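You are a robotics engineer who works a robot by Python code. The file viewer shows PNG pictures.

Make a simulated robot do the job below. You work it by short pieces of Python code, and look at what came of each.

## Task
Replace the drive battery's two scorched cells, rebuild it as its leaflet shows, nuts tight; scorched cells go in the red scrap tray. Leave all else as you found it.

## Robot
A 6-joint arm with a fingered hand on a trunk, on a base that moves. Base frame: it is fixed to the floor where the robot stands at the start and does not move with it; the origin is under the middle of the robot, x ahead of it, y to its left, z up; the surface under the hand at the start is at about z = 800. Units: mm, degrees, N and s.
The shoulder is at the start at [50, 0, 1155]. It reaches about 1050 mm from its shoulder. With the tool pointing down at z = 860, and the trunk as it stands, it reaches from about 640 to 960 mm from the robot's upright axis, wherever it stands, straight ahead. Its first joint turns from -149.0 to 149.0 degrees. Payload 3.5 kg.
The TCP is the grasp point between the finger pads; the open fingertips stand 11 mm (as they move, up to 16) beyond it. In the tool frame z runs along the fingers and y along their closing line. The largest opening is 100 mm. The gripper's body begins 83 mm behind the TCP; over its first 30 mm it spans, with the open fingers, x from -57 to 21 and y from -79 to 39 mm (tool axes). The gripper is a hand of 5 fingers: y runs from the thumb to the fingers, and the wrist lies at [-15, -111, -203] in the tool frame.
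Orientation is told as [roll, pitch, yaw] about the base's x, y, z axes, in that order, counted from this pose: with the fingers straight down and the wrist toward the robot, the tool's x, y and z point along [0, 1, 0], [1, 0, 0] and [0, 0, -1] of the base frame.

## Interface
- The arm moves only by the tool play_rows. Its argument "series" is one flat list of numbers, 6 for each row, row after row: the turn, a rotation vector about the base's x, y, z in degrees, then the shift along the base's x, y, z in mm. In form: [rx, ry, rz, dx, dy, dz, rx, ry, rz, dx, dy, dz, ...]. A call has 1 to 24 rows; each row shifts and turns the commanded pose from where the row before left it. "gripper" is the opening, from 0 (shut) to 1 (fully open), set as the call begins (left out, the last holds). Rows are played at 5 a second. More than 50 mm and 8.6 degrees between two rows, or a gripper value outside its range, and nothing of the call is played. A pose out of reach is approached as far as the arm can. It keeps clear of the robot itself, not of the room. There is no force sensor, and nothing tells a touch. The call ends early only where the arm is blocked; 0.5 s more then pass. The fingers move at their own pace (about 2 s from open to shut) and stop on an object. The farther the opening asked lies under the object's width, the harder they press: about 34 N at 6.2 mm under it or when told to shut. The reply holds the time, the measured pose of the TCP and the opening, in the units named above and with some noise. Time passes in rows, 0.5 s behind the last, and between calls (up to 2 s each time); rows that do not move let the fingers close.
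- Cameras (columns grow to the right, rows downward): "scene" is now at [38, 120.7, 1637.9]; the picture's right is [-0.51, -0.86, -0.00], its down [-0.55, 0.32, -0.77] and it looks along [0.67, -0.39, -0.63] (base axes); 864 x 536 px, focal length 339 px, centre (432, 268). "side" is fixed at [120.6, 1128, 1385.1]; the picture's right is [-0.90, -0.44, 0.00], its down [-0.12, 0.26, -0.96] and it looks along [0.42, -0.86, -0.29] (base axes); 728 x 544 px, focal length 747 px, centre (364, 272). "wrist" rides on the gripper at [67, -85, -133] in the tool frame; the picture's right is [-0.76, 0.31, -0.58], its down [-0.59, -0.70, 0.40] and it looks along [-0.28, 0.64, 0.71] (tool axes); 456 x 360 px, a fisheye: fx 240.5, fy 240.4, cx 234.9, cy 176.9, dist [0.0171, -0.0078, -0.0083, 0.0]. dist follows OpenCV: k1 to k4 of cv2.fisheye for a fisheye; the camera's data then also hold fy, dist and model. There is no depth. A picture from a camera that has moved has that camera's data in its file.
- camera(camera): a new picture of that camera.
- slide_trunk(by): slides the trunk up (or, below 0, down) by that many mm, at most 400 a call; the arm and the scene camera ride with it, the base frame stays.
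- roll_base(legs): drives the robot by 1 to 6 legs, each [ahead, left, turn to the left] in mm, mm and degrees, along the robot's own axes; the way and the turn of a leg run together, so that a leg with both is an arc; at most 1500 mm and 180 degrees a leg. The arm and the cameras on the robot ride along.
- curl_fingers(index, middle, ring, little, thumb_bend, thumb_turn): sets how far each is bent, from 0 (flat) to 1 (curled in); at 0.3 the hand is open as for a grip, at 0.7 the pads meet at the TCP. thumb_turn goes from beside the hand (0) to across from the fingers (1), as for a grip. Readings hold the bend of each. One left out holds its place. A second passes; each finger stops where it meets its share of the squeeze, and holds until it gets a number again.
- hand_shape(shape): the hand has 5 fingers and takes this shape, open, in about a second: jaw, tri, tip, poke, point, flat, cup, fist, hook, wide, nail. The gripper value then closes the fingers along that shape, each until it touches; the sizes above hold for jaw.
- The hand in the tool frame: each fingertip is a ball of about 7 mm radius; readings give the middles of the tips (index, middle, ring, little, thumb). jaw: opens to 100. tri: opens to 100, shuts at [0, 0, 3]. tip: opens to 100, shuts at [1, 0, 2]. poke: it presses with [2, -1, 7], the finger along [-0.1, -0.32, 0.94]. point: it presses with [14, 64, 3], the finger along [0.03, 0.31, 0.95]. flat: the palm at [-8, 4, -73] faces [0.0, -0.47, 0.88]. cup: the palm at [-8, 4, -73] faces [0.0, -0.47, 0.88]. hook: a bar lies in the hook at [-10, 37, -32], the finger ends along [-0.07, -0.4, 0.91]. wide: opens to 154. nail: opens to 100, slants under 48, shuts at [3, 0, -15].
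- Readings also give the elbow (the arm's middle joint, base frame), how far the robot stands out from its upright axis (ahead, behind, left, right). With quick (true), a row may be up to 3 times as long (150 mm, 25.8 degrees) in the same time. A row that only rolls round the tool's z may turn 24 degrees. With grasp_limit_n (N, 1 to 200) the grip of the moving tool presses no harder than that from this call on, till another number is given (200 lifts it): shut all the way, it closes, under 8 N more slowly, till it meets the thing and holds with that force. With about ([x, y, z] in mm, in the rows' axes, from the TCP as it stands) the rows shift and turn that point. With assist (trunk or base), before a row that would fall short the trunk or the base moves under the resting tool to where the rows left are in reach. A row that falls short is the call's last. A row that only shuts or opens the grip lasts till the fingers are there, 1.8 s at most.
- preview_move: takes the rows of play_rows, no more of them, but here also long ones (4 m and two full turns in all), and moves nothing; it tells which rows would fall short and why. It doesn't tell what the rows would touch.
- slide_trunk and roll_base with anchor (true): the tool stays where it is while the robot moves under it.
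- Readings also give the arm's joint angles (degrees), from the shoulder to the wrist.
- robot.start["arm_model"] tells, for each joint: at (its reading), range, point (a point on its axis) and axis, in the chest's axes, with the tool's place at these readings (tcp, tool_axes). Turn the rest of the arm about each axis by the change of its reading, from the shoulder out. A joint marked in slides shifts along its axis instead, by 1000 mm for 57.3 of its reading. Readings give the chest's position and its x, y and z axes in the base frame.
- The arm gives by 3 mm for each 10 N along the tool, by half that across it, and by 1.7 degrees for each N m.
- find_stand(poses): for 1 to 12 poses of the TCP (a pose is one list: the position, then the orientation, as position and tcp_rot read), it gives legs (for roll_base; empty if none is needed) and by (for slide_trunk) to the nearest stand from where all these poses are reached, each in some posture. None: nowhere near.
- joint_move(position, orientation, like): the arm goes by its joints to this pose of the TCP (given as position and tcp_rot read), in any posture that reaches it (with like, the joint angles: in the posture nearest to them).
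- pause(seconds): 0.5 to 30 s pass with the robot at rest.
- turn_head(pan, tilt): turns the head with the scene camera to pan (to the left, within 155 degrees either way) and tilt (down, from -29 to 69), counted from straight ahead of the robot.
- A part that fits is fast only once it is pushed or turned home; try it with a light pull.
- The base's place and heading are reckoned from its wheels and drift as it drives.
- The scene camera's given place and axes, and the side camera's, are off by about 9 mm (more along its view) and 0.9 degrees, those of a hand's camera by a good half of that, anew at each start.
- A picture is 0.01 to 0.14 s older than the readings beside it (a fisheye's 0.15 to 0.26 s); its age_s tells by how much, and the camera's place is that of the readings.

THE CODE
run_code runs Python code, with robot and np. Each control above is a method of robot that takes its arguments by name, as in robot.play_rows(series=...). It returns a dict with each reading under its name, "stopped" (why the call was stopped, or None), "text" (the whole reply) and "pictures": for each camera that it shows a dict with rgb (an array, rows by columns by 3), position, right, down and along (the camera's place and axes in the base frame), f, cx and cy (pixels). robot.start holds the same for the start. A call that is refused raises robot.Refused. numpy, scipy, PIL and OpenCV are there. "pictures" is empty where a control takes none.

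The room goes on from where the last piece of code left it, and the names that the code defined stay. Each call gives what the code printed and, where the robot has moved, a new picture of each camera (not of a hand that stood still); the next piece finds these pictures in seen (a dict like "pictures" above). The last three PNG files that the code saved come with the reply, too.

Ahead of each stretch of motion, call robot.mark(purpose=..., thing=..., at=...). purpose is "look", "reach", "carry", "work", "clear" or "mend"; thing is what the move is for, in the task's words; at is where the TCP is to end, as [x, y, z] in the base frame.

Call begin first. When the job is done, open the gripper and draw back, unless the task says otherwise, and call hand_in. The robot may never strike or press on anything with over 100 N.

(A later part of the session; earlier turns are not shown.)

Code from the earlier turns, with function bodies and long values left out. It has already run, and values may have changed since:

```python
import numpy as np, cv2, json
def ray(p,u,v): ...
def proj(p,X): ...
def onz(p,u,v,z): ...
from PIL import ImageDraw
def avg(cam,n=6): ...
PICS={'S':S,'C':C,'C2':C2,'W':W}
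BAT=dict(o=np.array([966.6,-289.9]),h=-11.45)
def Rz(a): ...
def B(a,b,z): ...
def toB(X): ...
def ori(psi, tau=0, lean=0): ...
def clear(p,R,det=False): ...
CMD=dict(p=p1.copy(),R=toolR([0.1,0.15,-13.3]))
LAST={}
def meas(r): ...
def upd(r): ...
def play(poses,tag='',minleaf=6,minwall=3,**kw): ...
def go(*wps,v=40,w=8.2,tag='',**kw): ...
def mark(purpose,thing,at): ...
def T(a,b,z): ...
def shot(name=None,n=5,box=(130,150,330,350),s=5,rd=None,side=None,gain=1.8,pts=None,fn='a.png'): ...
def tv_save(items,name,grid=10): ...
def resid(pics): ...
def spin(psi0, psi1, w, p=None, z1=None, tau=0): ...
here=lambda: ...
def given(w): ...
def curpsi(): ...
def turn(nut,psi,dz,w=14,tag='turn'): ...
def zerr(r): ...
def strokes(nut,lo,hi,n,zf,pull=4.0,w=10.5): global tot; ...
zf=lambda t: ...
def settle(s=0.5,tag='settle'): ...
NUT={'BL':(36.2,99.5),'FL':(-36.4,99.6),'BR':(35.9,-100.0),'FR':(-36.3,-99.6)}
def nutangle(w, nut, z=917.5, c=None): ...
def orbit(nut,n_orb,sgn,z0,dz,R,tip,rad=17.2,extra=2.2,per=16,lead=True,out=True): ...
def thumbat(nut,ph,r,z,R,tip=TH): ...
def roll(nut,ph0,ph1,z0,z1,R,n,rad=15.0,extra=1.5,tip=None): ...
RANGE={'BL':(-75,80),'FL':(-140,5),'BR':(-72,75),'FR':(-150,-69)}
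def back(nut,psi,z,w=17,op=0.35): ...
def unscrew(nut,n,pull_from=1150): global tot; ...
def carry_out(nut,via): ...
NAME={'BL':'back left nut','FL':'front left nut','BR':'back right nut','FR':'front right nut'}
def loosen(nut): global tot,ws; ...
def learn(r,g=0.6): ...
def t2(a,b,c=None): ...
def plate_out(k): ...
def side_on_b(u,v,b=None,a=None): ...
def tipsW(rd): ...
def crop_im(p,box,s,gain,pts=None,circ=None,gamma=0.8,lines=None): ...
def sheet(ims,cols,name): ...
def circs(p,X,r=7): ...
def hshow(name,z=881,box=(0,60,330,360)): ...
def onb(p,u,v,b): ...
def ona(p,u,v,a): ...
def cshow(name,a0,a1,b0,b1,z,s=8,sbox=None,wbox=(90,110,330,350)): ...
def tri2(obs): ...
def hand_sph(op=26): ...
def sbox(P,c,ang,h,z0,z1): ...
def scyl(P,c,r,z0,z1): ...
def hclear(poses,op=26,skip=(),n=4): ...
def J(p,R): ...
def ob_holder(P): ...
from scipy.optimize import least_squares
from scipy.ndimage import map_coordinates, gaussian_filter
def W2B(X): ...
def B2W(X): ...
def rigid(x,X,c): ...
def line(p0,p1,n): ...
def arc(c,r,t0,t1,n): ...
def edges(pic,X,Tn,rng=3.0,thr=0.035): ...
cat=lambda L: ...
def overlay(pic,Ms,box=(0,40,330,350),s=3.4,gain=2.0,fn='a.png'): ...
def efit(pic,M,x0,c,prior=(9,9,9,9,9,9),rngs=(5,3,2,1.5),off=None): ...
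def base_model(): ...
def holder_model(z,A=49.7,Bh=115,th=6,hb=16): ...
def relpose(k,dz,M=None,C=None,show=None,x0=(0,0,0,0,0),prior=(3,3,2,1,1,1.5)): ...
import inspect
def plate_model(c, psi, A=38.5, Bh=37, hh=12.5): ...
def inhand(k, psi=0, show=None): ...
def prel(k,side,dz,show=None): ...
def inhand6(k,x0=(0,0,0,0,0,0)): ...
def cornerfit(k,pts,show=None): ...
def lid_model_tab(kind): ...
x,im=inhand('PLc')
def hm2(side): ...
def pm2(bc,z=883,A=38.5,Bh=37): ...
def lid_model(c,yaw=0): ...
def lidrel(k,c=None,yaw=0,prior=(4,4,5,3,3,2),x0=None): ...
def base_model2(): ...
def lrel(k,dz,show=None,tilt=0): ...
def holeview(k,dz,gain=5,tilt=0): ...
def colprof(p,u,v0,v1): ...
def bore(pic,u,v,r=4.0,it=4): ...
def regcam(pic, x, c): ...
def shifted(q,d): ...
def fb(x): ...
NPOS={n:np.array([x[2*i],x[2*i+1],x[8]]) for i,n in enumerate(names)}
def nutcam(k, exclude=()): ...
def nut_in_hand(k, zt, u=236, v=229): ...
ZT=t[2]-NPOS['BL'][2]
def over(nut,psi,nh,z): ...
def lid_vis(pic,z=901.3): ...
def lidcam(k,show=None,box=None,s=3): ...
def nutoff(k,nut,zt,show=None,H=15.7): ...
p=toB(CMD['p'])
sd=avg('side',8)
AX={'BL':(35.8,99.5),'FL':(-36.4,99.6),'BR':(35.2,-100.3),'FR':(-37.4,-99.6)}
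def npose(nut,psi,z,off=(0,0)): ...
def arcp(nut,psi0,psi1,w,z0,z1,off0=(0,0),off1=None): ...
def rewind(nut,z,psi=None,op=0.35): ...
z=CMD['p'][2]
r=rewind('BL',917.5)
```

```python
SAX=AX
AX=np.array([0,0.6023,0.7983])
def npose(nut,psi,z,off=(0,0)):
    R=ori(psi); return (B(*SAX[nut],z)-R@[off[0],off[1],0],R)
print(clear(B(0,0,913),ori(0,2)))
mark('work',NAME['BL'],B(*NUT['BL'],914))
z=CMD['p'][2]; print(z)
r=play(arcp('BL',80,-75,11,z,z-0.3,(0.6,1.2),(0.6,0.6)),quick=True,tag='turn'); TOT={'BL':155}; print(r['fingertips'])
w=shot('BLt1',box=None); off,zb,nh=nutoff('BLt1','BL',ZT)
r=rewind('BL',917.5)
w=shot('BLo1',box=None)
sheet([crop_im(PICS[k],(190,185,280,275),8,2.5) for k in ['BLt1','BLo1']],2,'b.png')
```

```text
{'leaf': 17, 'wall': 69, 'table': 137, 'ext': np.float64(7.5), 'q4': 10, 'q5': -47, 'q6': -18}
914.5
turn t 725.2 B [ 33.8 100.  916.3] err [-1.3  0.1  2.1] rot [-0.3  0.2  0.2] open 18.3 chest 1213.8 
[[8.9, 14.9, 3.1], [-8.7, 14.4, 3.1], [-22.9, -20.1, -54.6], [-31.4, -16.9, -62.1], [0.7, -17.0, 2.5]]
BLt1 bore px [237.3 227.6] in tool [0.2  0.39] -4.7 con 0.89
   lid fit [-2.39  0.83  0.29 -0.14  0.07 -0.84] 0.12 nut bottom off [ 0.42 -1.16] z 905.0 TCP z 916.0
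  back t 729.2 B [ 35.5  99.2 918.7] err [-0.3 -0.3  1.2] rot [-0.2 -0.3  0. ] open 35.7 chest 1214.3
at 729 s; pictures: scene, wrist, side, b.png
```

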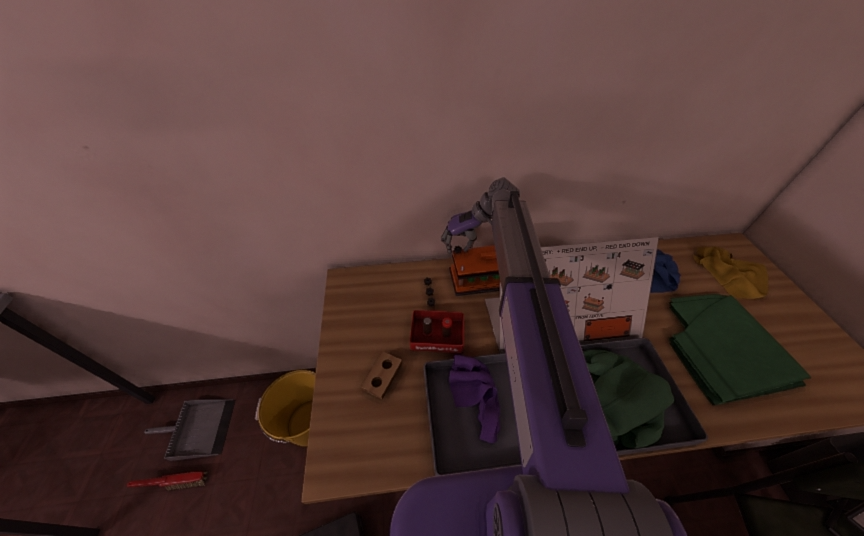

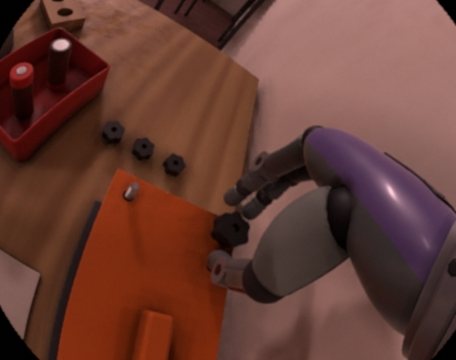

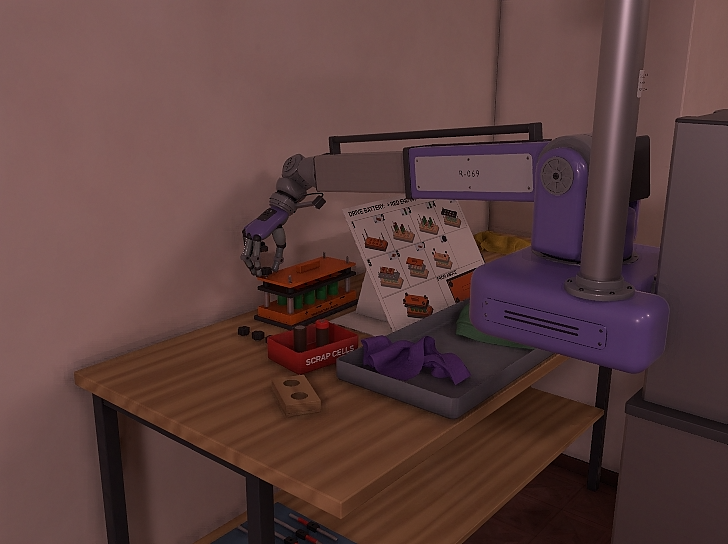

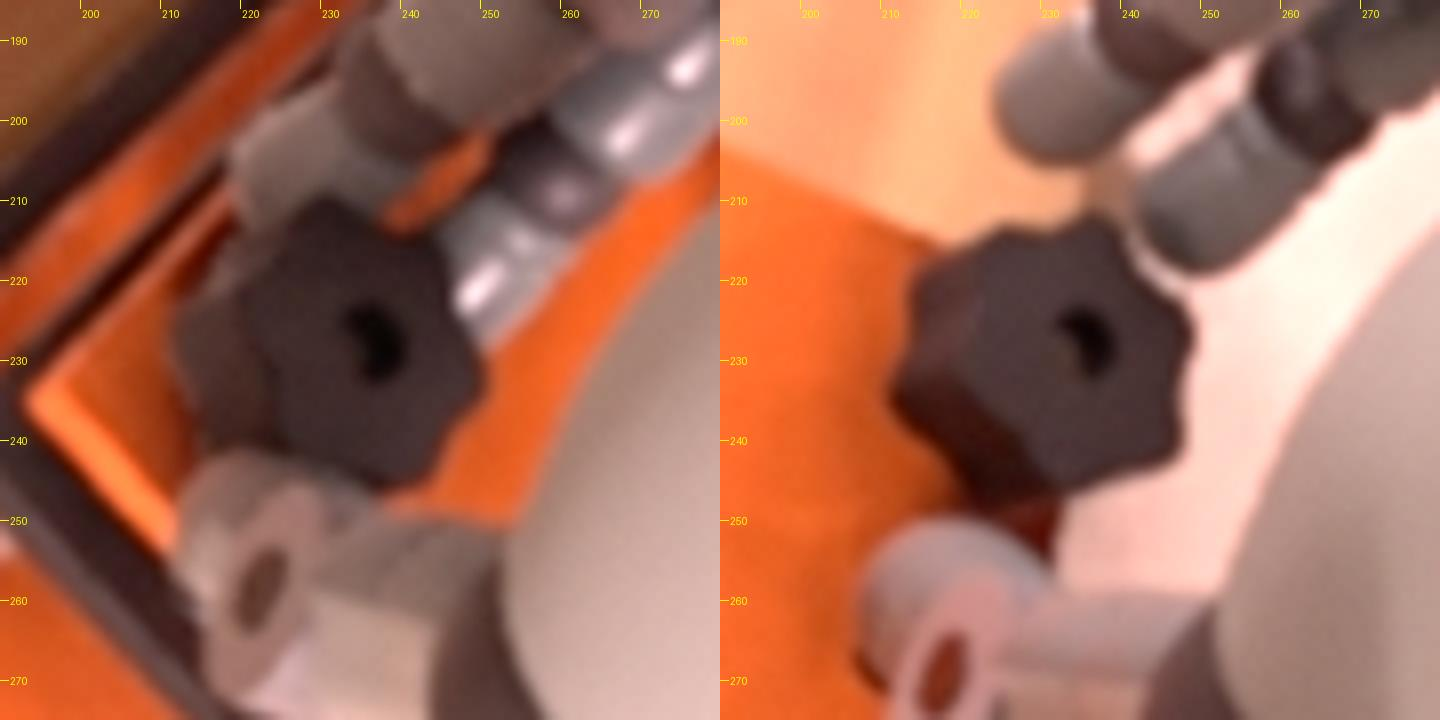

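```python
def nutpose(k,nut,z0=920,show=False,R0=11.9,A=0.9):
    pic=PICS[k]; x,c,res=lidcam(k); q=regcam(pic,x,c); h=np.array([np.sign(NUT[nut][0])*36,np.sign(NUT[nut][1])*100.])
    cb=toB(q['position']); far=np.arctan2(h[1]-cb[1],h[0]-cb[0]); th=far+np.radians(np.linspace(-88,88,72))
    g=np.sqrt(pic['rgb'].astype(float)[...,0]); rs=np.arange(9.0,16.01,0.2); cen=np.r_[h,z0]
    for it in range(3):
        P=cen+np.stack([np.cos(th)[:,None]*rs,np.sin(th)[:,None]*rs,np.zeros((len(th),len(rs)))],-1); uv=proj(q,B2W(P.reshape(-1,3))).reshape(len(th),len(rs),2)-0.5
        pr=map_coordinates(g,[uv[...,1],uv[...,0]],order=1); gr=gaussian_filter(np.gradient(pr,axis=1),(0,1.5)); i=gr.argmax(1); ok=(i>1)&(i<len(rs)-2)&(gr.max(1)>0.08); E=uv[np.arange(len(th)),i]+0.5
        def f(y):
            D=np.array([toB(onz(q,u,v,y[2])) for u,v in E[ok]])[:,:2]-y[:2] if False else None
            o=np.array(q['position']); t=(y[2]-o[2])/RAYS[:,2]; W=o+RAYS*t[:,None]; D=(W-np.r_[BAT['o'],0])@Rz(BAT['h']); D=D[:,:2]-y[:2]
            a=np.arctan2(D[:,1],D[:,0]); return np.r_[(np.hypot(*D.T)-R0-y[3]*np.cos(6*a)-y[4]*np.sin(6*a))/0.25,(y[:2]-h)/0.25]
        RAYS=np.array([ray(q,u,v) for u,v in E[ok]])
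        y=least_squares(f,np.r_[cen,0,0],loss='soft_l1').x; cen=y[:3]
    ph=np.degrees(np.arctan2(y[4],y[3]))/6%60; amp=np.hypot(y[3],y[4])
    print(k,'lid',x.round(1),'nut c',(y[:2]-h).round(2),'top z',y[2].round(2),'phase',ph.round(1),'amp',amp.round(2),'n',ok.sum(),'res',np.median(np.abs(f(y)[:-2])*0.25).round(2),'TCP',(toB(meas(pic['rd'])[0])-x[:3]-np.r_[h,0]).round(1))
    im=None
    if show:
        t=np.radians(np.arange(0,360,5)); r_=R0+amp*np.cos(6*(t-np.radians(ph))); uv=proj(q,B2W(np.c_[y[0]+r_*np.cos(t),y[1]+r_*np.sin(t),np.full(len(t),y[2])]))
        box=(200,195,270,265); im=crop_im(pic,box,7,2.5); d=ImageDraw.Draw(im)
        for u,v in uv: a,b=(u-box[0])*7,(v-box[1])*7; d.ellipse([a-1,b-1,a+1,b+1],fill=(0,255,255))
    return y[2],ph,im
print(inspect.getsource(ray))
z,ph,im=nutpose('BLo1','BL',show=True); im.save('a.png')
for k in ['NBLd','NBLf','BLt1','BLo1']: print(k,lidcam(k)[0].round(2))
lidcam('BLt1','b.png',box=(130,60,456,360),s=3)
print([(k,toB(meas(PICS[k]['rd'])[0]).round(0).tolist(),PICS[k]['rd']['tcp_rot'][2],PICS[k]['rd']['opening']) for k in PICS if k.startswith('W') and 'rd' in PICS[k] and 905<toB(meas(PICS[k]['rd'])[0])[2]<945])
```

```text
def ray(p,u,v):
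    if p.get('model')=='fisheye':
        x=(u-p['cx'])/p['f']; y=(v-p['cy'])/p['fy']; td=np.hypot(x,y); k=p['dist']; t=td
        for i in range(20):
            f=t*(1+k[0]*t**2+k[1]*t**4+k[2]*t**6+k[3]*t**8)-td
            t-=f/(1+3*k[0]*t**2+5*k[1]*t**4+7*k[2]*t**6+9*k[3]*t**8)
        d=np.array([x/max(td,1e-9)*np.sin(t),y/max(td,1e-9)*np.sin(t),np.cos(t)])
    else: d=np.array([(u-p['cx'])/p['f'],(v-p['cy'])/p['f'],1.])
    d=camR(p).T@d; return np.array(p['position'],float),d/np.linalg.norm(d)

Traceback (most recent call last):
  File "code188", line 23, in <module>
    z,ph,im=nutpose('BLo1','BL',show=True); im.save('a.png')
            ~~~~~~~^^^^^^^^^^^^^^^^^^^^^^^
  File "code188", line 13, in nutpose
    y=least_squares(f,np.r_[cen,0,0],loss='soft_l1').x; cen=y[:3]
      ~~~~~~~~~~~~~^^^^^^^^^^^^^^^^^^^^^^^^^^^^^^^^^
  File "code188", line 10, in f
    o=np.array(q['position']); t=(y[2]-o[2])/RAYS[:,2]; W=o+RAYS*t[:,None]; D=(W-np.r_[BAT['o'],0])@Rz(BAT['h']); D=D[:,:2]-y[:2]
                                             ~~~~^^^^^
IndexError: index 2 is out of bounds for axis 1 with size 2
at 729 s; pictures: none, as the robot has not moved
```

```python
def nutpose(k,nut,z0=920,show=False,R0=11.9,span=88):
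    pic=PICS[k]; x,c,res=lidcam(k); q=regcam(pic,x,c); h=np.array([np.sign(NUT[nut][0])*36,np.sign(NUT[nut][1])*100.])
    cb=toB(q['position']); far=np.arctan2(h[1]-cb[1],h[0]-cb[0]); th=far+np.radians(np.linspace(-span,span,72))
    g=np.sqrt(pic['rgb'].astype(float)[...,0]); rs=np.arange(9.0,15.01,0.2); cen=np.r_[h,z0]; o=np.array(q['position'])
    for it in range(4):
        P=cen+np.stack([np.cos(th)[:,None]*rs,np.sin(th)[:,None]*rs,np.zeros((len(th),len(rs)))],-1); uv=proj(q,B2W(P.reshape(-1,3))).reshape(len(th),len(rs),2)-0.5
        pr=map_coordinates(g,[uv[...,1],uv[...,0]],order=1); gr=gaussian_filter(np.gradient(pr,axis=1),(0,1.5)); i=gr.argmax(1); ok=(i>1)&(i<len(rs)-2)&(gr.max(1)>0.08); E=uv[np.arange(len(th)),i]+0.5
        RAYS=np.array([ray(q,u,v)[1] for u,v in E[ok]])
        def f(y):
            t=(y[2]-o[2])/RAYS[:,2]; W=o+RAYS*t[:,None]; D=(W-np.r_[BAT['o'],0])@Rz(BAT['h']); D=D[:,:2]-y[:2]
            a=np.arctan2(D[:,1],D[:,0]); return np.r_[(np.hypot(*D.T)-R0-y[3]*np.cos(6*a)-y[4]*np.sin(6*a))/0.25,(y[:2]-h)/0.15]
        y=least_squares(f,np.r_[cen,0,0],loss='soft_l1').x; cen=y[:3]
    ph=np.degrees(np.arctan2(y[4],y[3]))/6%60; amp=np.hypot(y[3],y[4])
    print(k,'lid',x.round(1),'c',(y[:2]-h).round(1),'top z',y[2].round(2),'phase',ph.round(1),'amp',amp.round(2),'n',ok.sum(),'res',np.median(np.abs(f(y)[:-2])*0.25).round(2),'TCP',(toB(meas(pic['rd'])[0])-x[:3]-np.r_[h,0]).round(1))
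    im=None
    if show:
        t=np.radians(np.arange(0,360,5)); r_=R0+amp*np.cos(6*(t-np.radians(ph))); uv=proj(q,B2W(np.c_[y[0]+r_*np.cos(t),y[1]+r_*np.sin(t),np.full(len(t),y[2])]))
        box=(200,195,270,265); im=crop_im(pic,box,7,2.5); d=ImageDraw.Draw(im)
        for u,v in uv: a,b=(u-box[0])*7,(v-box[1])*7; d.ellipse([a-1,b-1,a+1,b+1],fill=(0,255,255))
    return y[2],ph,im
z,ph,im=nutpose('BLo1','BL',show=True); im.save('a.png')
for k in ['NBLd','NBLf','BLt1','BLo1']: print(k,lidcam(k)[0].round(2))
lidcam('BLt1','b.png',box=(130,60,456,360),s=3)
print([(k,toB(meas(PICS[k]['rd'])[0]).round(0).tolist(),PICS[k]['rd']['tcp_rot'][2],PICS[k]['rd']['opening']) for k in PICS if k.startswith('W') and 'rd' in PICS[k] and 905<toB(meas(PICS[k]['rd'])[0])[2]<945])
```

```text
BLo1 lid [-0.2 -4.   2.9 -0.1 -0.   0. ] c [-0.8  2.7] top z 918.92 phase 34.8 amp 1.09 n 72 res 0.15 TCP [ -0.3   3.2 915.8]
NBLd [-1.24 -2.16  0.23 -0.02  0.06  0.15]
NBLf [-0.91 -0.27  0.13 -0.02  0.09  0.23]
BLt1 [-2.39  0.83  0.29 -0.14  0.07 -0.84]
BLo1 [-0.21 -3.95  2.92 -0.09 -0.05  0.01]
[('W4', [36.0, 101.0, 914.0], -83.1, 14.5), ('W5', [36.0, 101.0, 914.0], -53.5, 11.0), ('W6', [35.0, 99.0, 914.0], 66.9, 12.8), ('W7', [34.0, 101.0, 914.0], -82.9, 39.2), ('W8', [36.0, 98.0, 916.0], 67.0, 13.5), ('W9', [36.0, 100.0, 916.0], 66.9, 13.0), ('W10', [39.0, 102.0, 919.0], 67.3, 0.3), ('W11', [35.0, 100.0, 917.0], 66.9, 39.5), ('W12', [36.0, 100.0, 916.0], 66.9, 18.4), ('W13', [35.0, 101.0, 916.0], 66.9, 15.0), ('W14', [35.0, 101.0, 916.0], 66.9, 15.0), ('W15', [36.0, 101.0, 918.0], 67.0, 17.0), ('W16', [36.0, 98.0, 919.0], 67.0, 16.7), ('W17', [38.0, 99.0, 923.0], 67.0, 17.9), ('W20', [-36.0, 99.0, 931.0], -146.0, 39.2), ('W21', [-38.0, 100.0, 913.0], -115.8, 37.1), ('W22', [-42.0, 98.0, 917.0],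 -116.1, 35.9), ('W23', [-37.0, 98.0, 917.0], -116.1, 36.0), ('W24', [-36.0, 100.0, 923.0], -5.8, 17.6), ('W25', [36.0, -98.0, 930.0], -82.5, 37.0), ('W26', [35.0, -102.0, 916.0], 64.0, 22.4), ('W27', [35.0, -101.0, 923.0], 64.0, 17.6), ('W28', [-36.0, -100.0, 930.0], -161.0, 35.4), ('W29', [-39.0, -101.0, 917.0], -79.1, 14.5), ('W30', [-37.0, -98.0, 922.0], -80.0, 17.2), ('W31', [1.0, -0.0, 935.0], -11.1, 36.7), ('W34', [0.0, -42.0, 916.0], -100.9, 28.2), ('W35', [-0.0, 10.0, 917.0], -11.3, 110.7), ('W36', [-0.0, 10.0, 917.0], -11.3, 110.7)]
at 729 s; pictures: a.png, b.png
```

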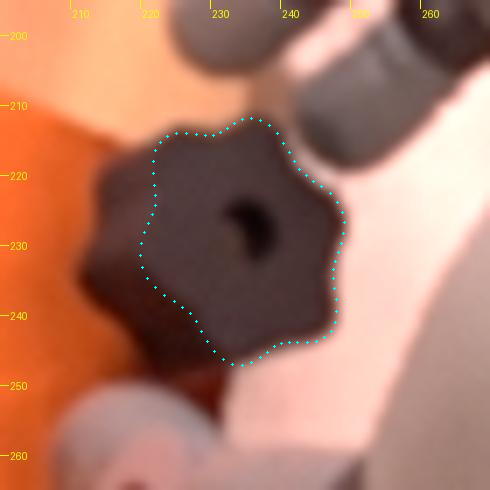

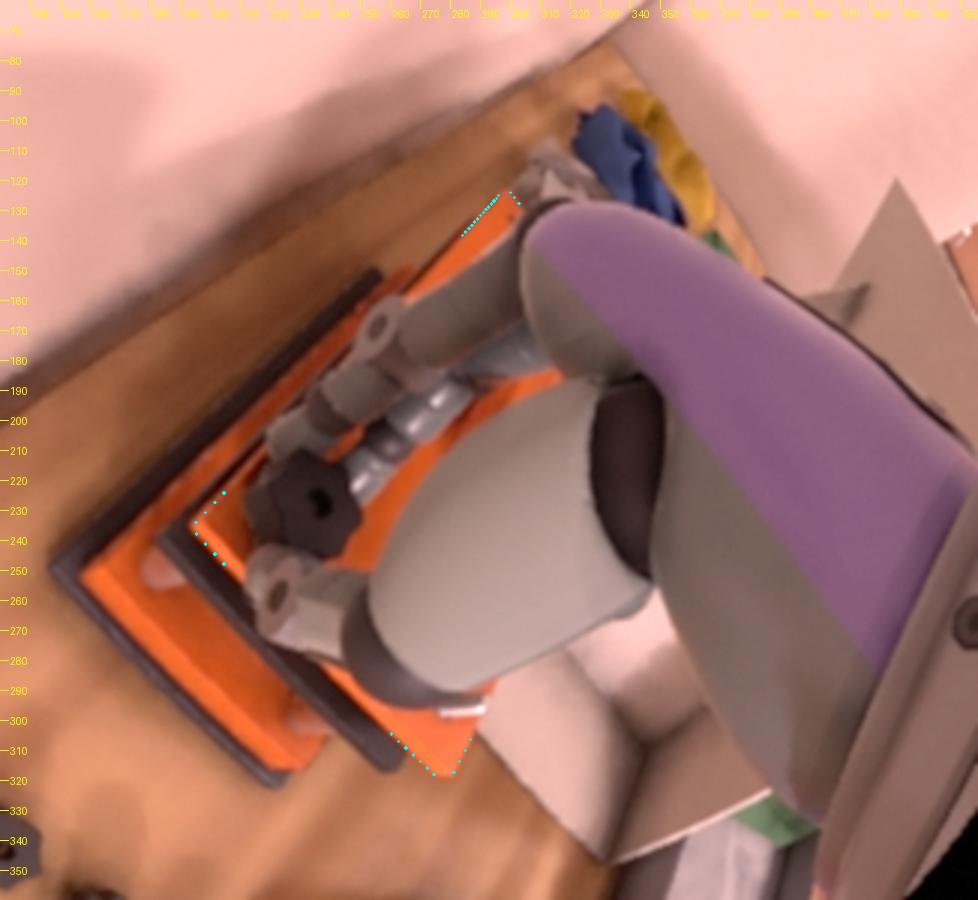

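```python
x,c,res=lidcam('BLo1','a.png',box=(30,110,270,360),s=4.5); print(x,res)
x,c,res=lidcam('NBLf','b.png',box=(30,110,270,360),s=4.5); print(x,res)
for k in ['NBLd','NBLe','NBLf','BLo1']: nutcam(k)
```

```text
[-0.21 -3.95  2.92 -0.09 -0.05  0.01] 0.3683442251250208
[-0.91 -0.27  0.13 -0.02  0.09  0.23] 0.1158052480509725
NBLd ['FL', 'BR', 'FR'] offset [-0.01  0.82  1.24  0.06 -0.02  0.01] real TCP [ 36.6  97.  933.1]
NBLe ['FL', 'BR', 'FR'] offset [-0.51  0.44  0.68  0.03  0.02  0.03] real TCP [ 36.2  98.6 924.9]
NBLf ['FL', 'BR', 'FR'] offset [-0.11 -0.03  0.27 -0.01  0.01  0.01] real TCP [ 36.2  99.  917.8]
BLo1 ['FL'] offset [ 3.34  0.39  2.93  0.02 -0.24 -0.15] real TCP [ 38.9  99.6 921.6]
at 729 s; pictures: a.png, b.png
```

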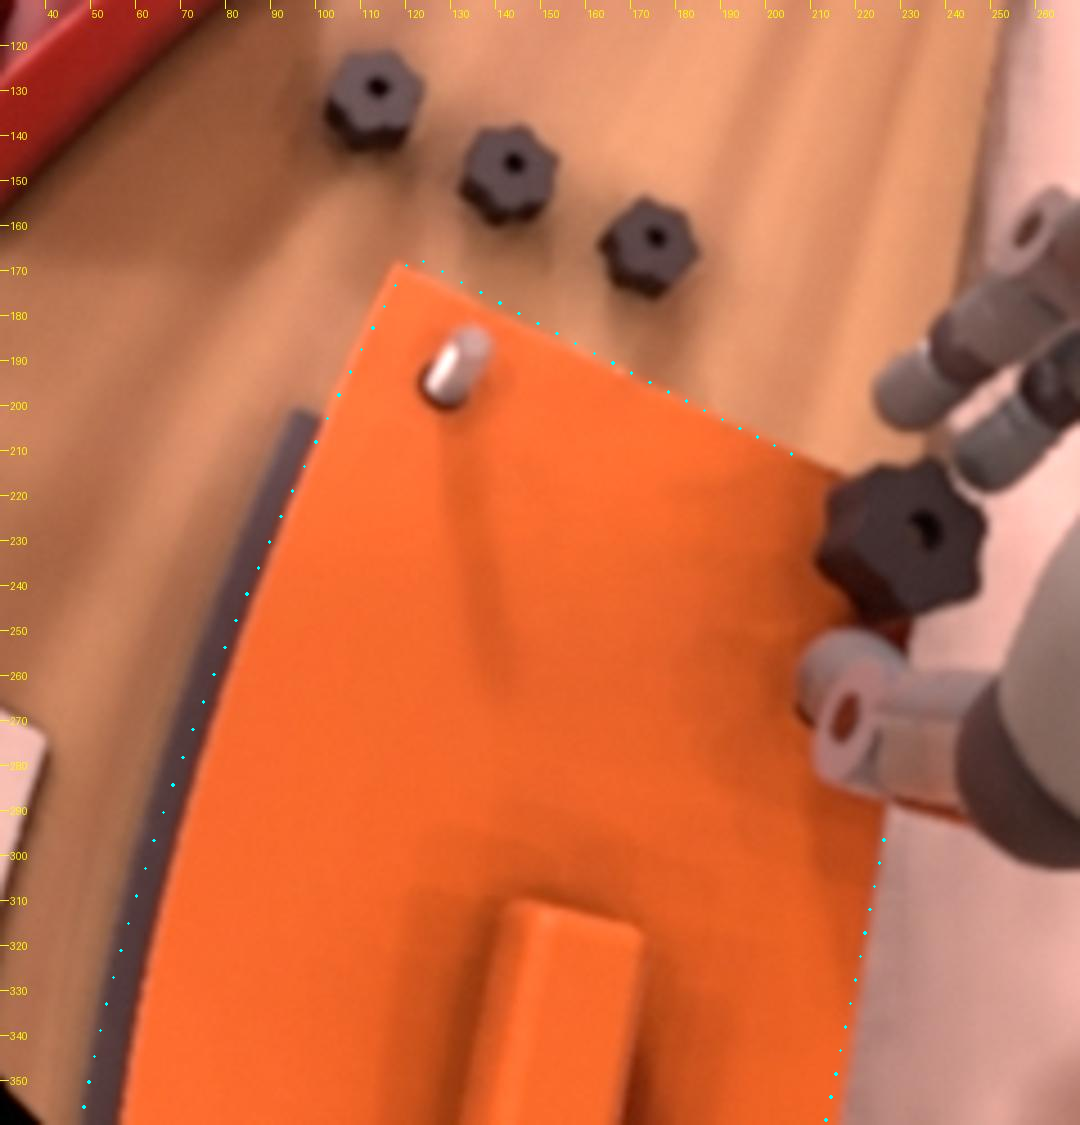

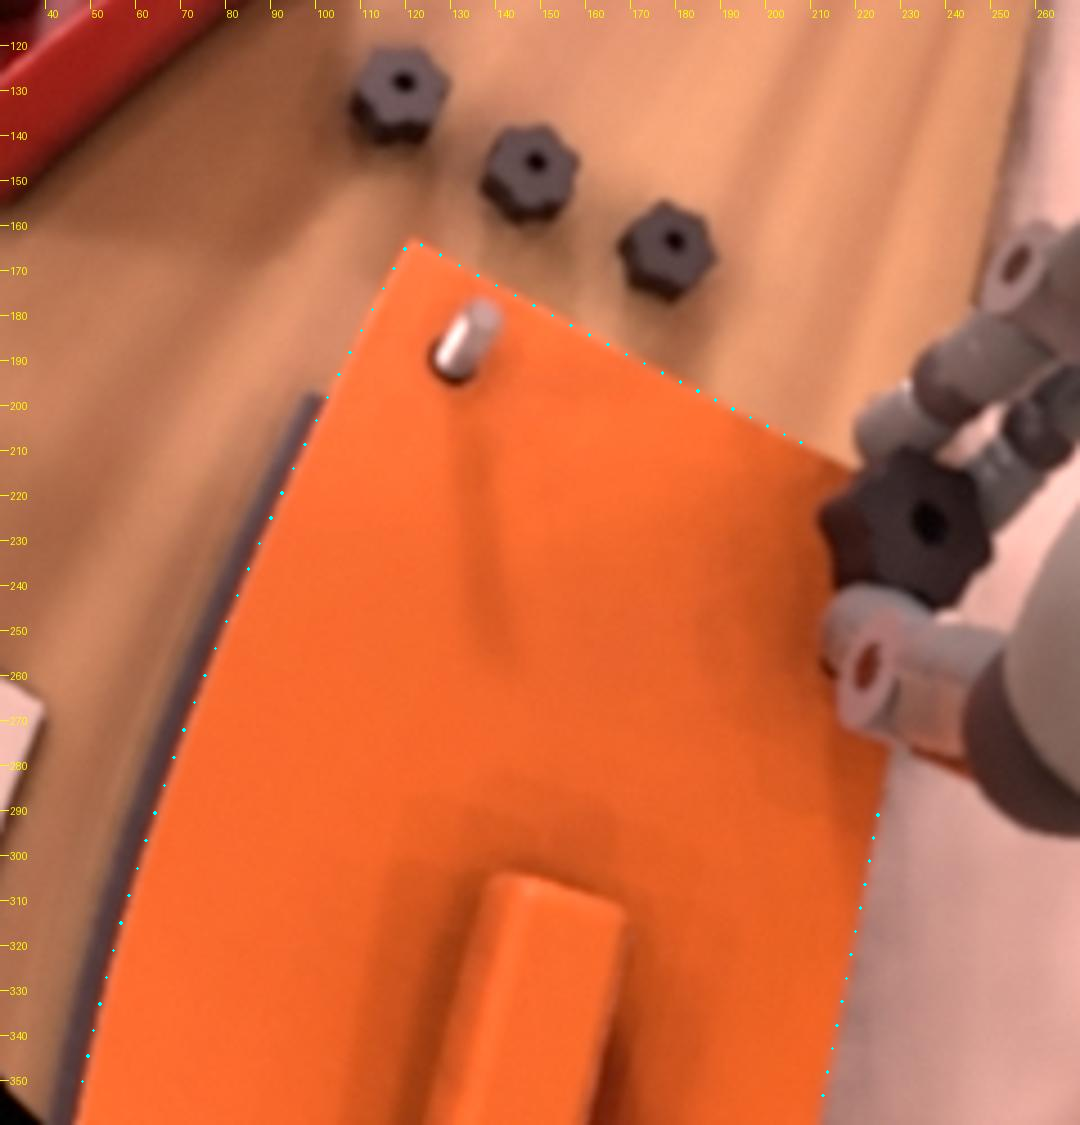

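```python
def lidcam(k,show=None,box=None,s=3,wide=False):
    pic=PICS[k]; M=lid_vis(pic); c=toB(meas(pic['rd'])[0]); c[2]=901.3
    best=None
    for yaw in (0,-1.5,1.5,-3,3):
        x,res=efit(pic,M,[0,0,0,0,0,yaw],c,prior=(2.5,2.5,2.5,.6,.6,1.5),rngs=(4,3,2,1.5))
        sc_=np.mean(np.minimum(np.nan_to_num(np.abs(res),nan=0.6),0.6))
        if best is None or sc_<best[0]-0.01: best=(sc_,x,res)
        if sc_<0.17: break
    _,x,res=best
    if show: overlay(pic,[(rigid(x,M[0],c),(0,255,255))],box=box or (20,60,360,360),s=s,fn=show)
    return x,c,np.nanmedian(np.abs(res))
for k in ['NBLf','BLo1']:
    x,c,res=lidcam(k,'a.png',box=(30,110,270,360),s=4.5); q=regcam(PICS[k],x,c); print(k,x.round(2),res)
    for n in ['FL','BR','FR']:
        u,v=proj(q,np.array([B(*NPOS[n])]))[0]; cc,con=bore(PICS[k],u,v,3.5); o,d=ray(q,*cc); P=toB(o+d*(NPOS[n][2]-o[2])/d[2]); print('  ',n,(P-NPOS[n]).round(1),round(con,2))
z,ph,im=nutpose('BLo1','BL',show=True); im.save('b.png')
for k in ['NBLf','BLt1','BLo1']: print(PICS[k]['rd']['joint angles'],PICS[k]['rd']['tcp_rot'])
```

```text
NBLf [-0.92 -0.38  0.07 -0.1   0.44  0.26] 0.08908477408774516
   FL [2.2 0.4 0. ] 0.88
   BR [2.2 0.4 0. ] 0.9
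   FR [2.3 0.4 0. ] 0.92
BLo1 [-1.37 -1.21  0.69 -0.17  0.37  3.02] 0.11644786730174206
   FL [ 1.5 -0.3  0. ] 0.87
   BR [ 1.8 -0.2  0. ] 0.91
   FR [ 1.9 -0.1  0. ] 0.93
BLo1 lid [-1.4 -1.2  0.7 -0.2  0.4  3. ] c [ 0.1 -0.2] top z 921.44 phase 31.3 amp 1.11 n 72 res 0.18 TCP [  0.9   0.5 918. ]
[8.9, 82.7, 0.0, 15.1, 37.7, -84.6, -95.3] [0.0, -0.5, 68.8]
[-8.6, 82.1, 0.0, 12.3, -37.5, -78.6, 87.6] [-0.3, -0.2, -85.9]
[8.7, 82.8, 0.0, 15.0, 37.3, -84.6, -95.3] [-0.3, 0.1, 68.9]
at 729 s; pictures: a.png, b.png
```

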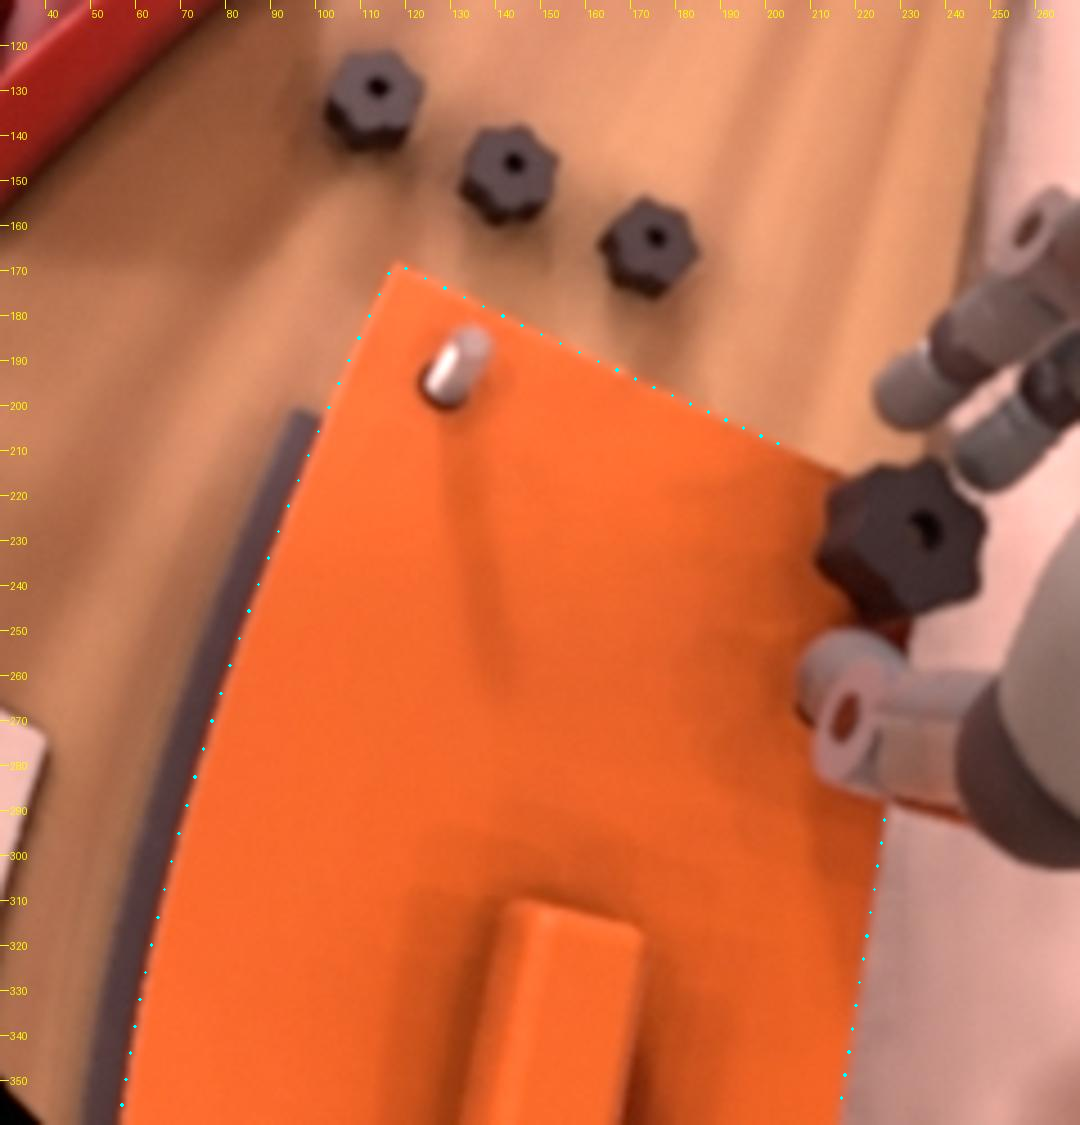

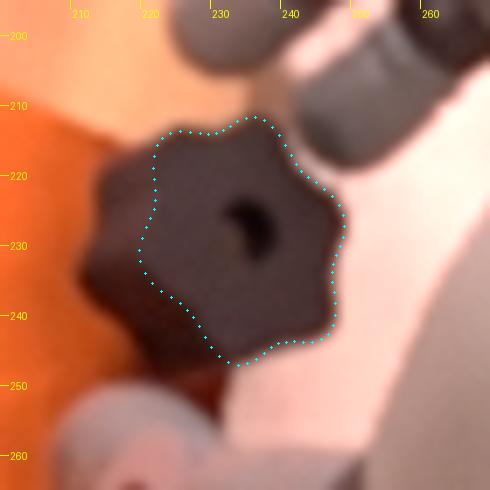

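```python
ims=[]
for k,n in [('W20','FL'),('W25','BR'),('W28','FR'),('W7','BL'),('W11','BL'),('W21','FL')]:
    try: z,ph,im=nutpose(k,n,917,show=False)
    except Exception as e: print(k,e)
    ims.append(crop_im(PICS[k],(185,195,270,270),6,2.2))
sheet(ims,3,'a.png')
```

```text
W20 lid [-0.6  0.  -0.5 -0.  -0.4 -0.3] c [ 0.1 -0.1] top z 918.49 phase 30.2 amp 0.97 n 72 res 0.11 TCP [  0.7  -1.2 931.8]
W25 lid [-1.5  0.   0.5  0.1  0.  -0.1] c [-0.4  0.1] top z 917.2 phase 29.3 amp 0.98 n 55 res 0.13 TCP [  1.2   2.1 929.5]
W28 lid [-1.9 -0.2  1.2  0.2  0.  -0.2] c [0. 1.] top z 917.13 phase 30.7 amp 1.03 n 72 res 0.1 TCP [  1.8   0.3 928.8]
W7 lid [-0.7  1.3  0.2  0.   0.1  0. ] c [0. 0.] top z 918.32 phase 14.9 amp 0.98 n 57 res 0.13 TCP [ -1.   -0.5 913.7]
W11 lid [-1.2 -0.1  1.  -0.1  0.2 -0.1] c [-0.1  0. ] top z 919.78 phase 13.5 amp 1.02 n 72 res 0.1 TCP [  0.5   0.6 916.2]
W21 lid [-1.2 -0.2 -1.6 -0.1 -0.2 -0.2] c [-0.1  0.1] top z 919.46 phase 24.3 amp 1.3 n 44 res 0.14 TCP [ -0.9   0.5 915. ]
at 729 s; pictures: a.png
```

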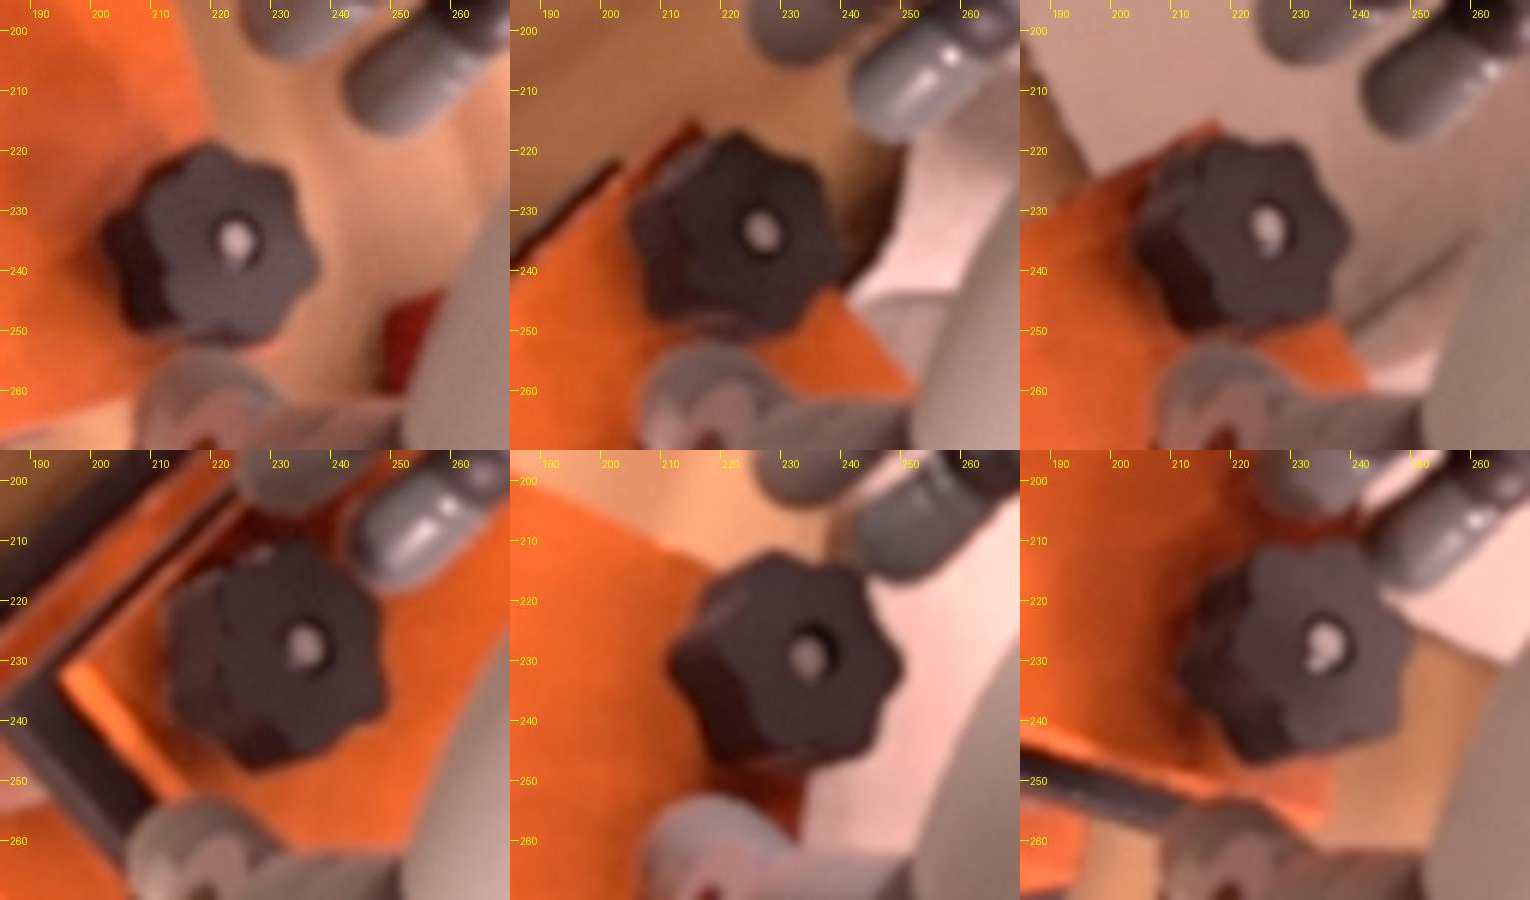

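```python
ST={'BL':dict(z=921.4,ph=31.3,n=1,turned=155)}
def stroke(nut,F=14,w=11,deg=None,back_=True,nh=2):
    s=ST[nut]; lo,hi=RANGE[nut]; psi0=curpsi(); psi1=lo if deg is None else psi0-deg; z=CMD['p'][2]; d=psi0-psi1
    zt=max(914.3,z-d/360)
    r=play([(CMD['p'],CMD['R'].copy())]*nh+arcp(nut,psi0,psi1,w,z,zt),gripper=0.05,grasp_limit_n=F,quick=w>8.5,tag='turn'); s['n']+=1
    shot('%st%d'%(nut,s['n']),box=None,n=3); op=r['opening']; s['tips']=r['fingertips']
    if not back_: return op
    r=rewind(nut,zt); k='%so%d'%(nut,s['n']); shot(k,box=None,n=5)
    z_,ph,_=nutpose(k,nut,s['z']-d/360); slip=(ph-(s['ph']-d)+30)%60-30
    s.update(z=z_,ph=ph,turned=s['turned']+d-slip); print('   ==',nut,'stroke',s['n'],'turned',round(s['turned']),'slip',round(slip,1),'top',round(z_,1),'open',op)
    return slip,op
for i in range(6):
    slip,op=stroke('BL')
    if abs(slip)>12 or op<9: break
sheet([crop_im(PICS['BLo%d'%i],(200,195,270,265),5,2.2) for i in range(1,ST['BL']['n']+1)],4,'a.png')
```

```text
turn t 733.9 B [ 36.6 100.6 917.2] err [0.8 1.1 0.1] rot [-0.4 -0.1  0.4] open 18.4 chest 1214.9 
  back t 738.1 B [ 35.9  99.5 918.1] err [0.1 0.  1. ] rot [ 0.1 -0.3  0.4] open 37.1 chest 1215.8 
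BLo2 lid [-0.8 -0.9  0.1 -0.1  0.3  0.8] c [-0.1  0.1] top z 921.0 phase 0.5 amp 0.85 n 68 res 0.11 TCP [  0.7   0.4 918. ]
   == BL stroke 2 turned 306 slip 4.2 top 921.0 open 18.4
turn t 742.6 B [ 35.3  99.8 918.2] err [-0.5  0.3  1.6] rot [-0.5 -0.4  0.4] open 19.9 chest 1214.2 
  back t 746.6 B [ 37.4  99.2 918.2] err [ 1.6 -0.3  1.6] rot [ 0.1 -0.2  0. ] open 36.4 chest 1214.6 
BLo3 lid [ 1.  -4.   3.  -0.4 -0.3  2.4] c [-0.3  3.2] top z 917.5 phase 34.3 amp 1.0 n 72 res 0.1 TCP [  0.4   3.2 915.2]
   == BL stroke 3 turned 452 slip 8.8 top 917.5 open 19.9
turn t 751.2 B [ 35.7  99.1 919.3] err [-0.1 -0.4  3.1] rot [-0.5 -0.2  0.5] open 18.9 chest 1215.1 
  back t 755.2 B [ 36.4  98.7 919. ] err [ 0.6 -0.8  2.8] rot [ 0.2 -0.1  0.4] open 36.8 chest 1214.6 
BLo4 lid [-0.3 -1.3  1.1 -0.2  0.3  3.7] c [-0. -0.] top z 920.44 phase 2.4 amp 0.93 n 67 res 0.13 TCP [  0.6  -0.  917.9]
   == BL stroke 4 turned 604 slip 3.1 top 920.4 open 18.9
turn t 759.9 B [ 35.  100.4 917.2] err [-0.8  0.9  1.4] rot [-0.2  0.   0.3] open 21.4 chest 1214.9 
  back t 764.0 B [ 36.3  98.5 918. ] err [ 0.5 -1.   2.2] rot [ 0.  -0.5  0.4] open 35.5 chest 1215.4 
BLo5 lid [-0.8 -1.8 -0.4 -0.1  0.3  2. ] c [-0. -0.] top z 919.93 phase 31.1 amp 1.13 n 72 res 0.13 TCP [  1.1   0.3 918.4]
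   == BL stroke 5 turned 755 slip 3.7 top 919.9 open 21.4
turn t 768.7 B [ 36.2  99.  917.9] err [ 0.4 -0.5  2.6] rot [-0.4 -0.1  0.4] open 16.5 chest 1215.4 
  back t 772.7 B [ 36.7  99.1 917.7] err [ 0.9 -0.4  2.4] rot [ 0.  -0.4  0.3] open 35.7 chest 1215.4 
BLo6 lid [-0.7 -1.6  0.1 -0.1  0.3  5.3] c [-0. -0.] top z 919.6 phase 2.0 amp 0.96 n 72 res 0.1 TCP [  1.4   0.7 917.6]
   == BL stroke 6 turned 904 slip 5.9 top 919.6 open 16.5
turn t 777.3 B [ 36.1  98.  917.7] err [ 0.3 -1.5  2.8] rot [-0.6 -0.2  0.5] open 15.0 chest 1215.4 
  back t 782.0 B [ 36.6  99.4 918.6] err [ 0.8 -0.1  3.7] rot [ 0.2 -0.2  0.3] open 34.4 chest 1215.4 
BLo7 lid [-0.4 -0.5  0.3 -0.2  0.4  0.2] c [0.1 0. ] top z 919.08 phase 29.0 amp 1.04 n 72 res 0.12 TCP [  1.1  -0.1 918.3]
   == BL stroke 7 turned 1057 slip 2.0 top 919.1 open 15.0
at 782 s; pictures: scene, wrist, side, a.png
```

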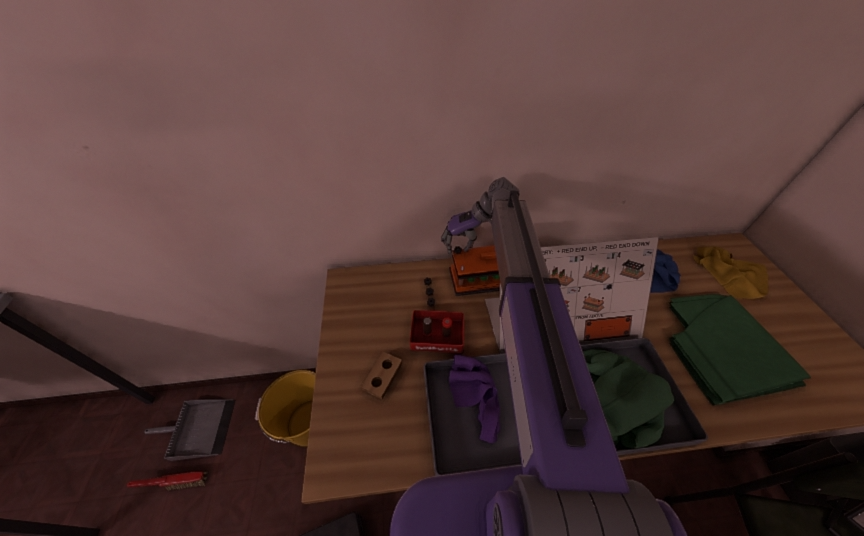

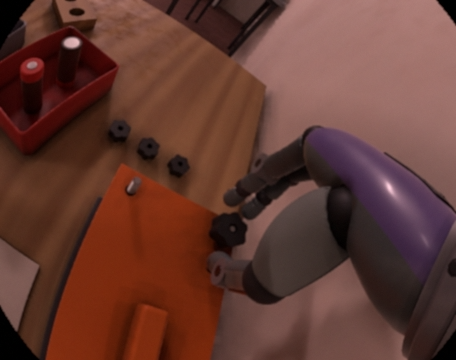

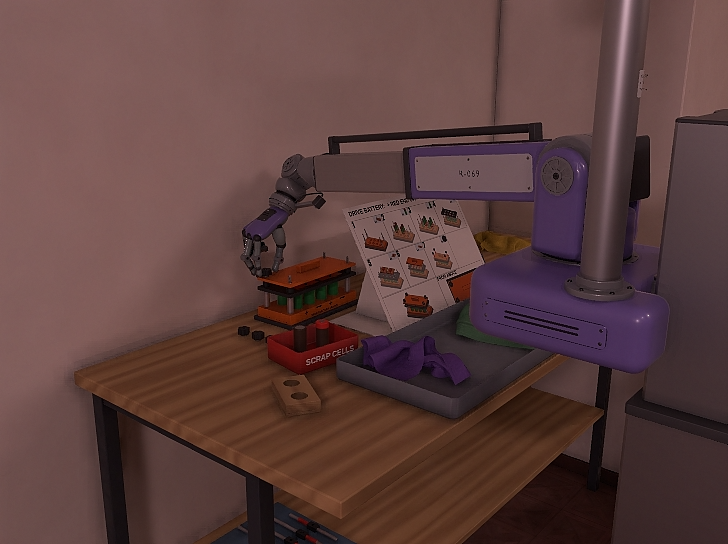

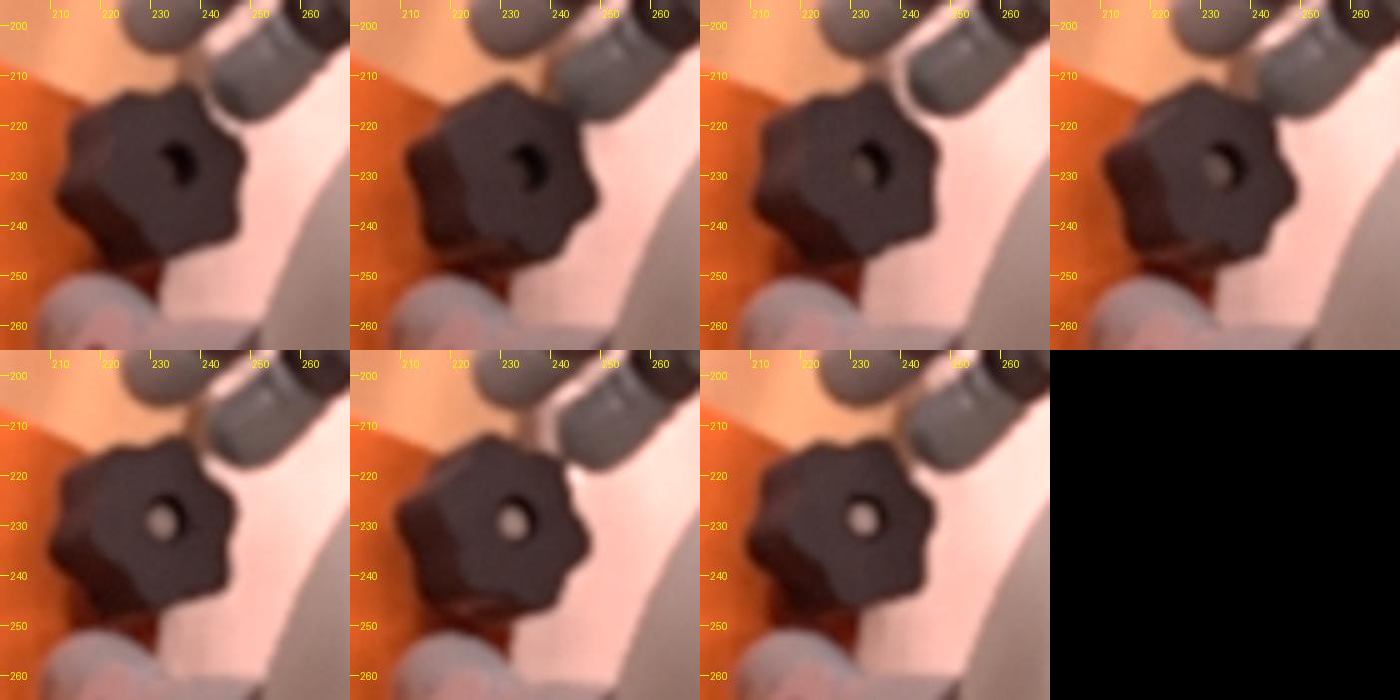

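```python
def stroke(nut,F=14,w=11,deg=None,back_=True,nh=2):
    s=ST[nut]; lo,hi=RANGE[nut]; psi0=curpsi(); psi1=lo if deg is None else psi0-deg; d=psi0-psi1
    z=max(913.8,s['z']-3.8); zt=max(913.8,z-d/360)
    r=play([npose(nut,psi0,z)]*nh+arcp(nut,psi0,psi1,w,z,zt),gripper=0.05,grasp_limit_n=F,quick=w>8.5,tag='turn'); s['n']+=1
    shot('%st%d'%(nut,s['n']),box=None,n=3); op=r['opening']; s['tips']=r['fingertips']; s['pend']=s.get('pend',0)+d
    if not back_: return op
    return measure(nut,zt)+(op,)
def measure(nut,zt=None,psi=None):
    s=ST[nut]; d=s.pop('pend',0)
    r=rewind(nut,CMD['p'][2] if zt is None else zt,psi); learn(r,0.5); k='%so%d'%(nut,s['n']); shot(k,box=None,n=5)
    z_,ph,_=nutpose(k,nut,s['z']-d/360); slip=(ph-(s['ph']-d)+30)%60-30
    zn=s['z']-(d-slip)/360; zn=0.5*(zn+z_) if abs(zn-z_)<1 else zn
    s.update(z=zn,ph=ph,turned=s['turned']+d-slip); print('   ==',nut,'stroke',s['n'],'turned',round(s['turned']),'slip',round(slip,1),'top',round(z_,1))
    return (slip,)
learn(LAST,0.7)
slip,op=stroke('BL'); print(op)
sheet([crop_im(PICS[k],(190,185,280,275),7,2.2) for k in ['BLt8','BLo8']],2,'a.png')
```

```text
turn t 786.6 B [ 35.4  99.6 916.4] err [-0.4  0.1  1.6] rot [-0.5  0.2  0.7] open 16.3 chest 1215.4 
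  back t 790.7 B [ 35.8  97.6 915.1] err [-0.  -1.9  0.3] rot [ 0.2 -0.1  0.5] open 35.5 chest 1215.4 
BLo8 lid [-0.2 -1.9 -0.8 -0.1  0.3  1.9] c [ 0.1 -0.1] top z 918.56 phase 58.6 amp 0.95 n 67 res 0.14 TCP [ -0.   -0.6 915.9]
   == BL stroke 8 turned 1208 slip 4.6 top 918.6
16.3
at 791 s; pictures: scene, wrist, side, a.png
```

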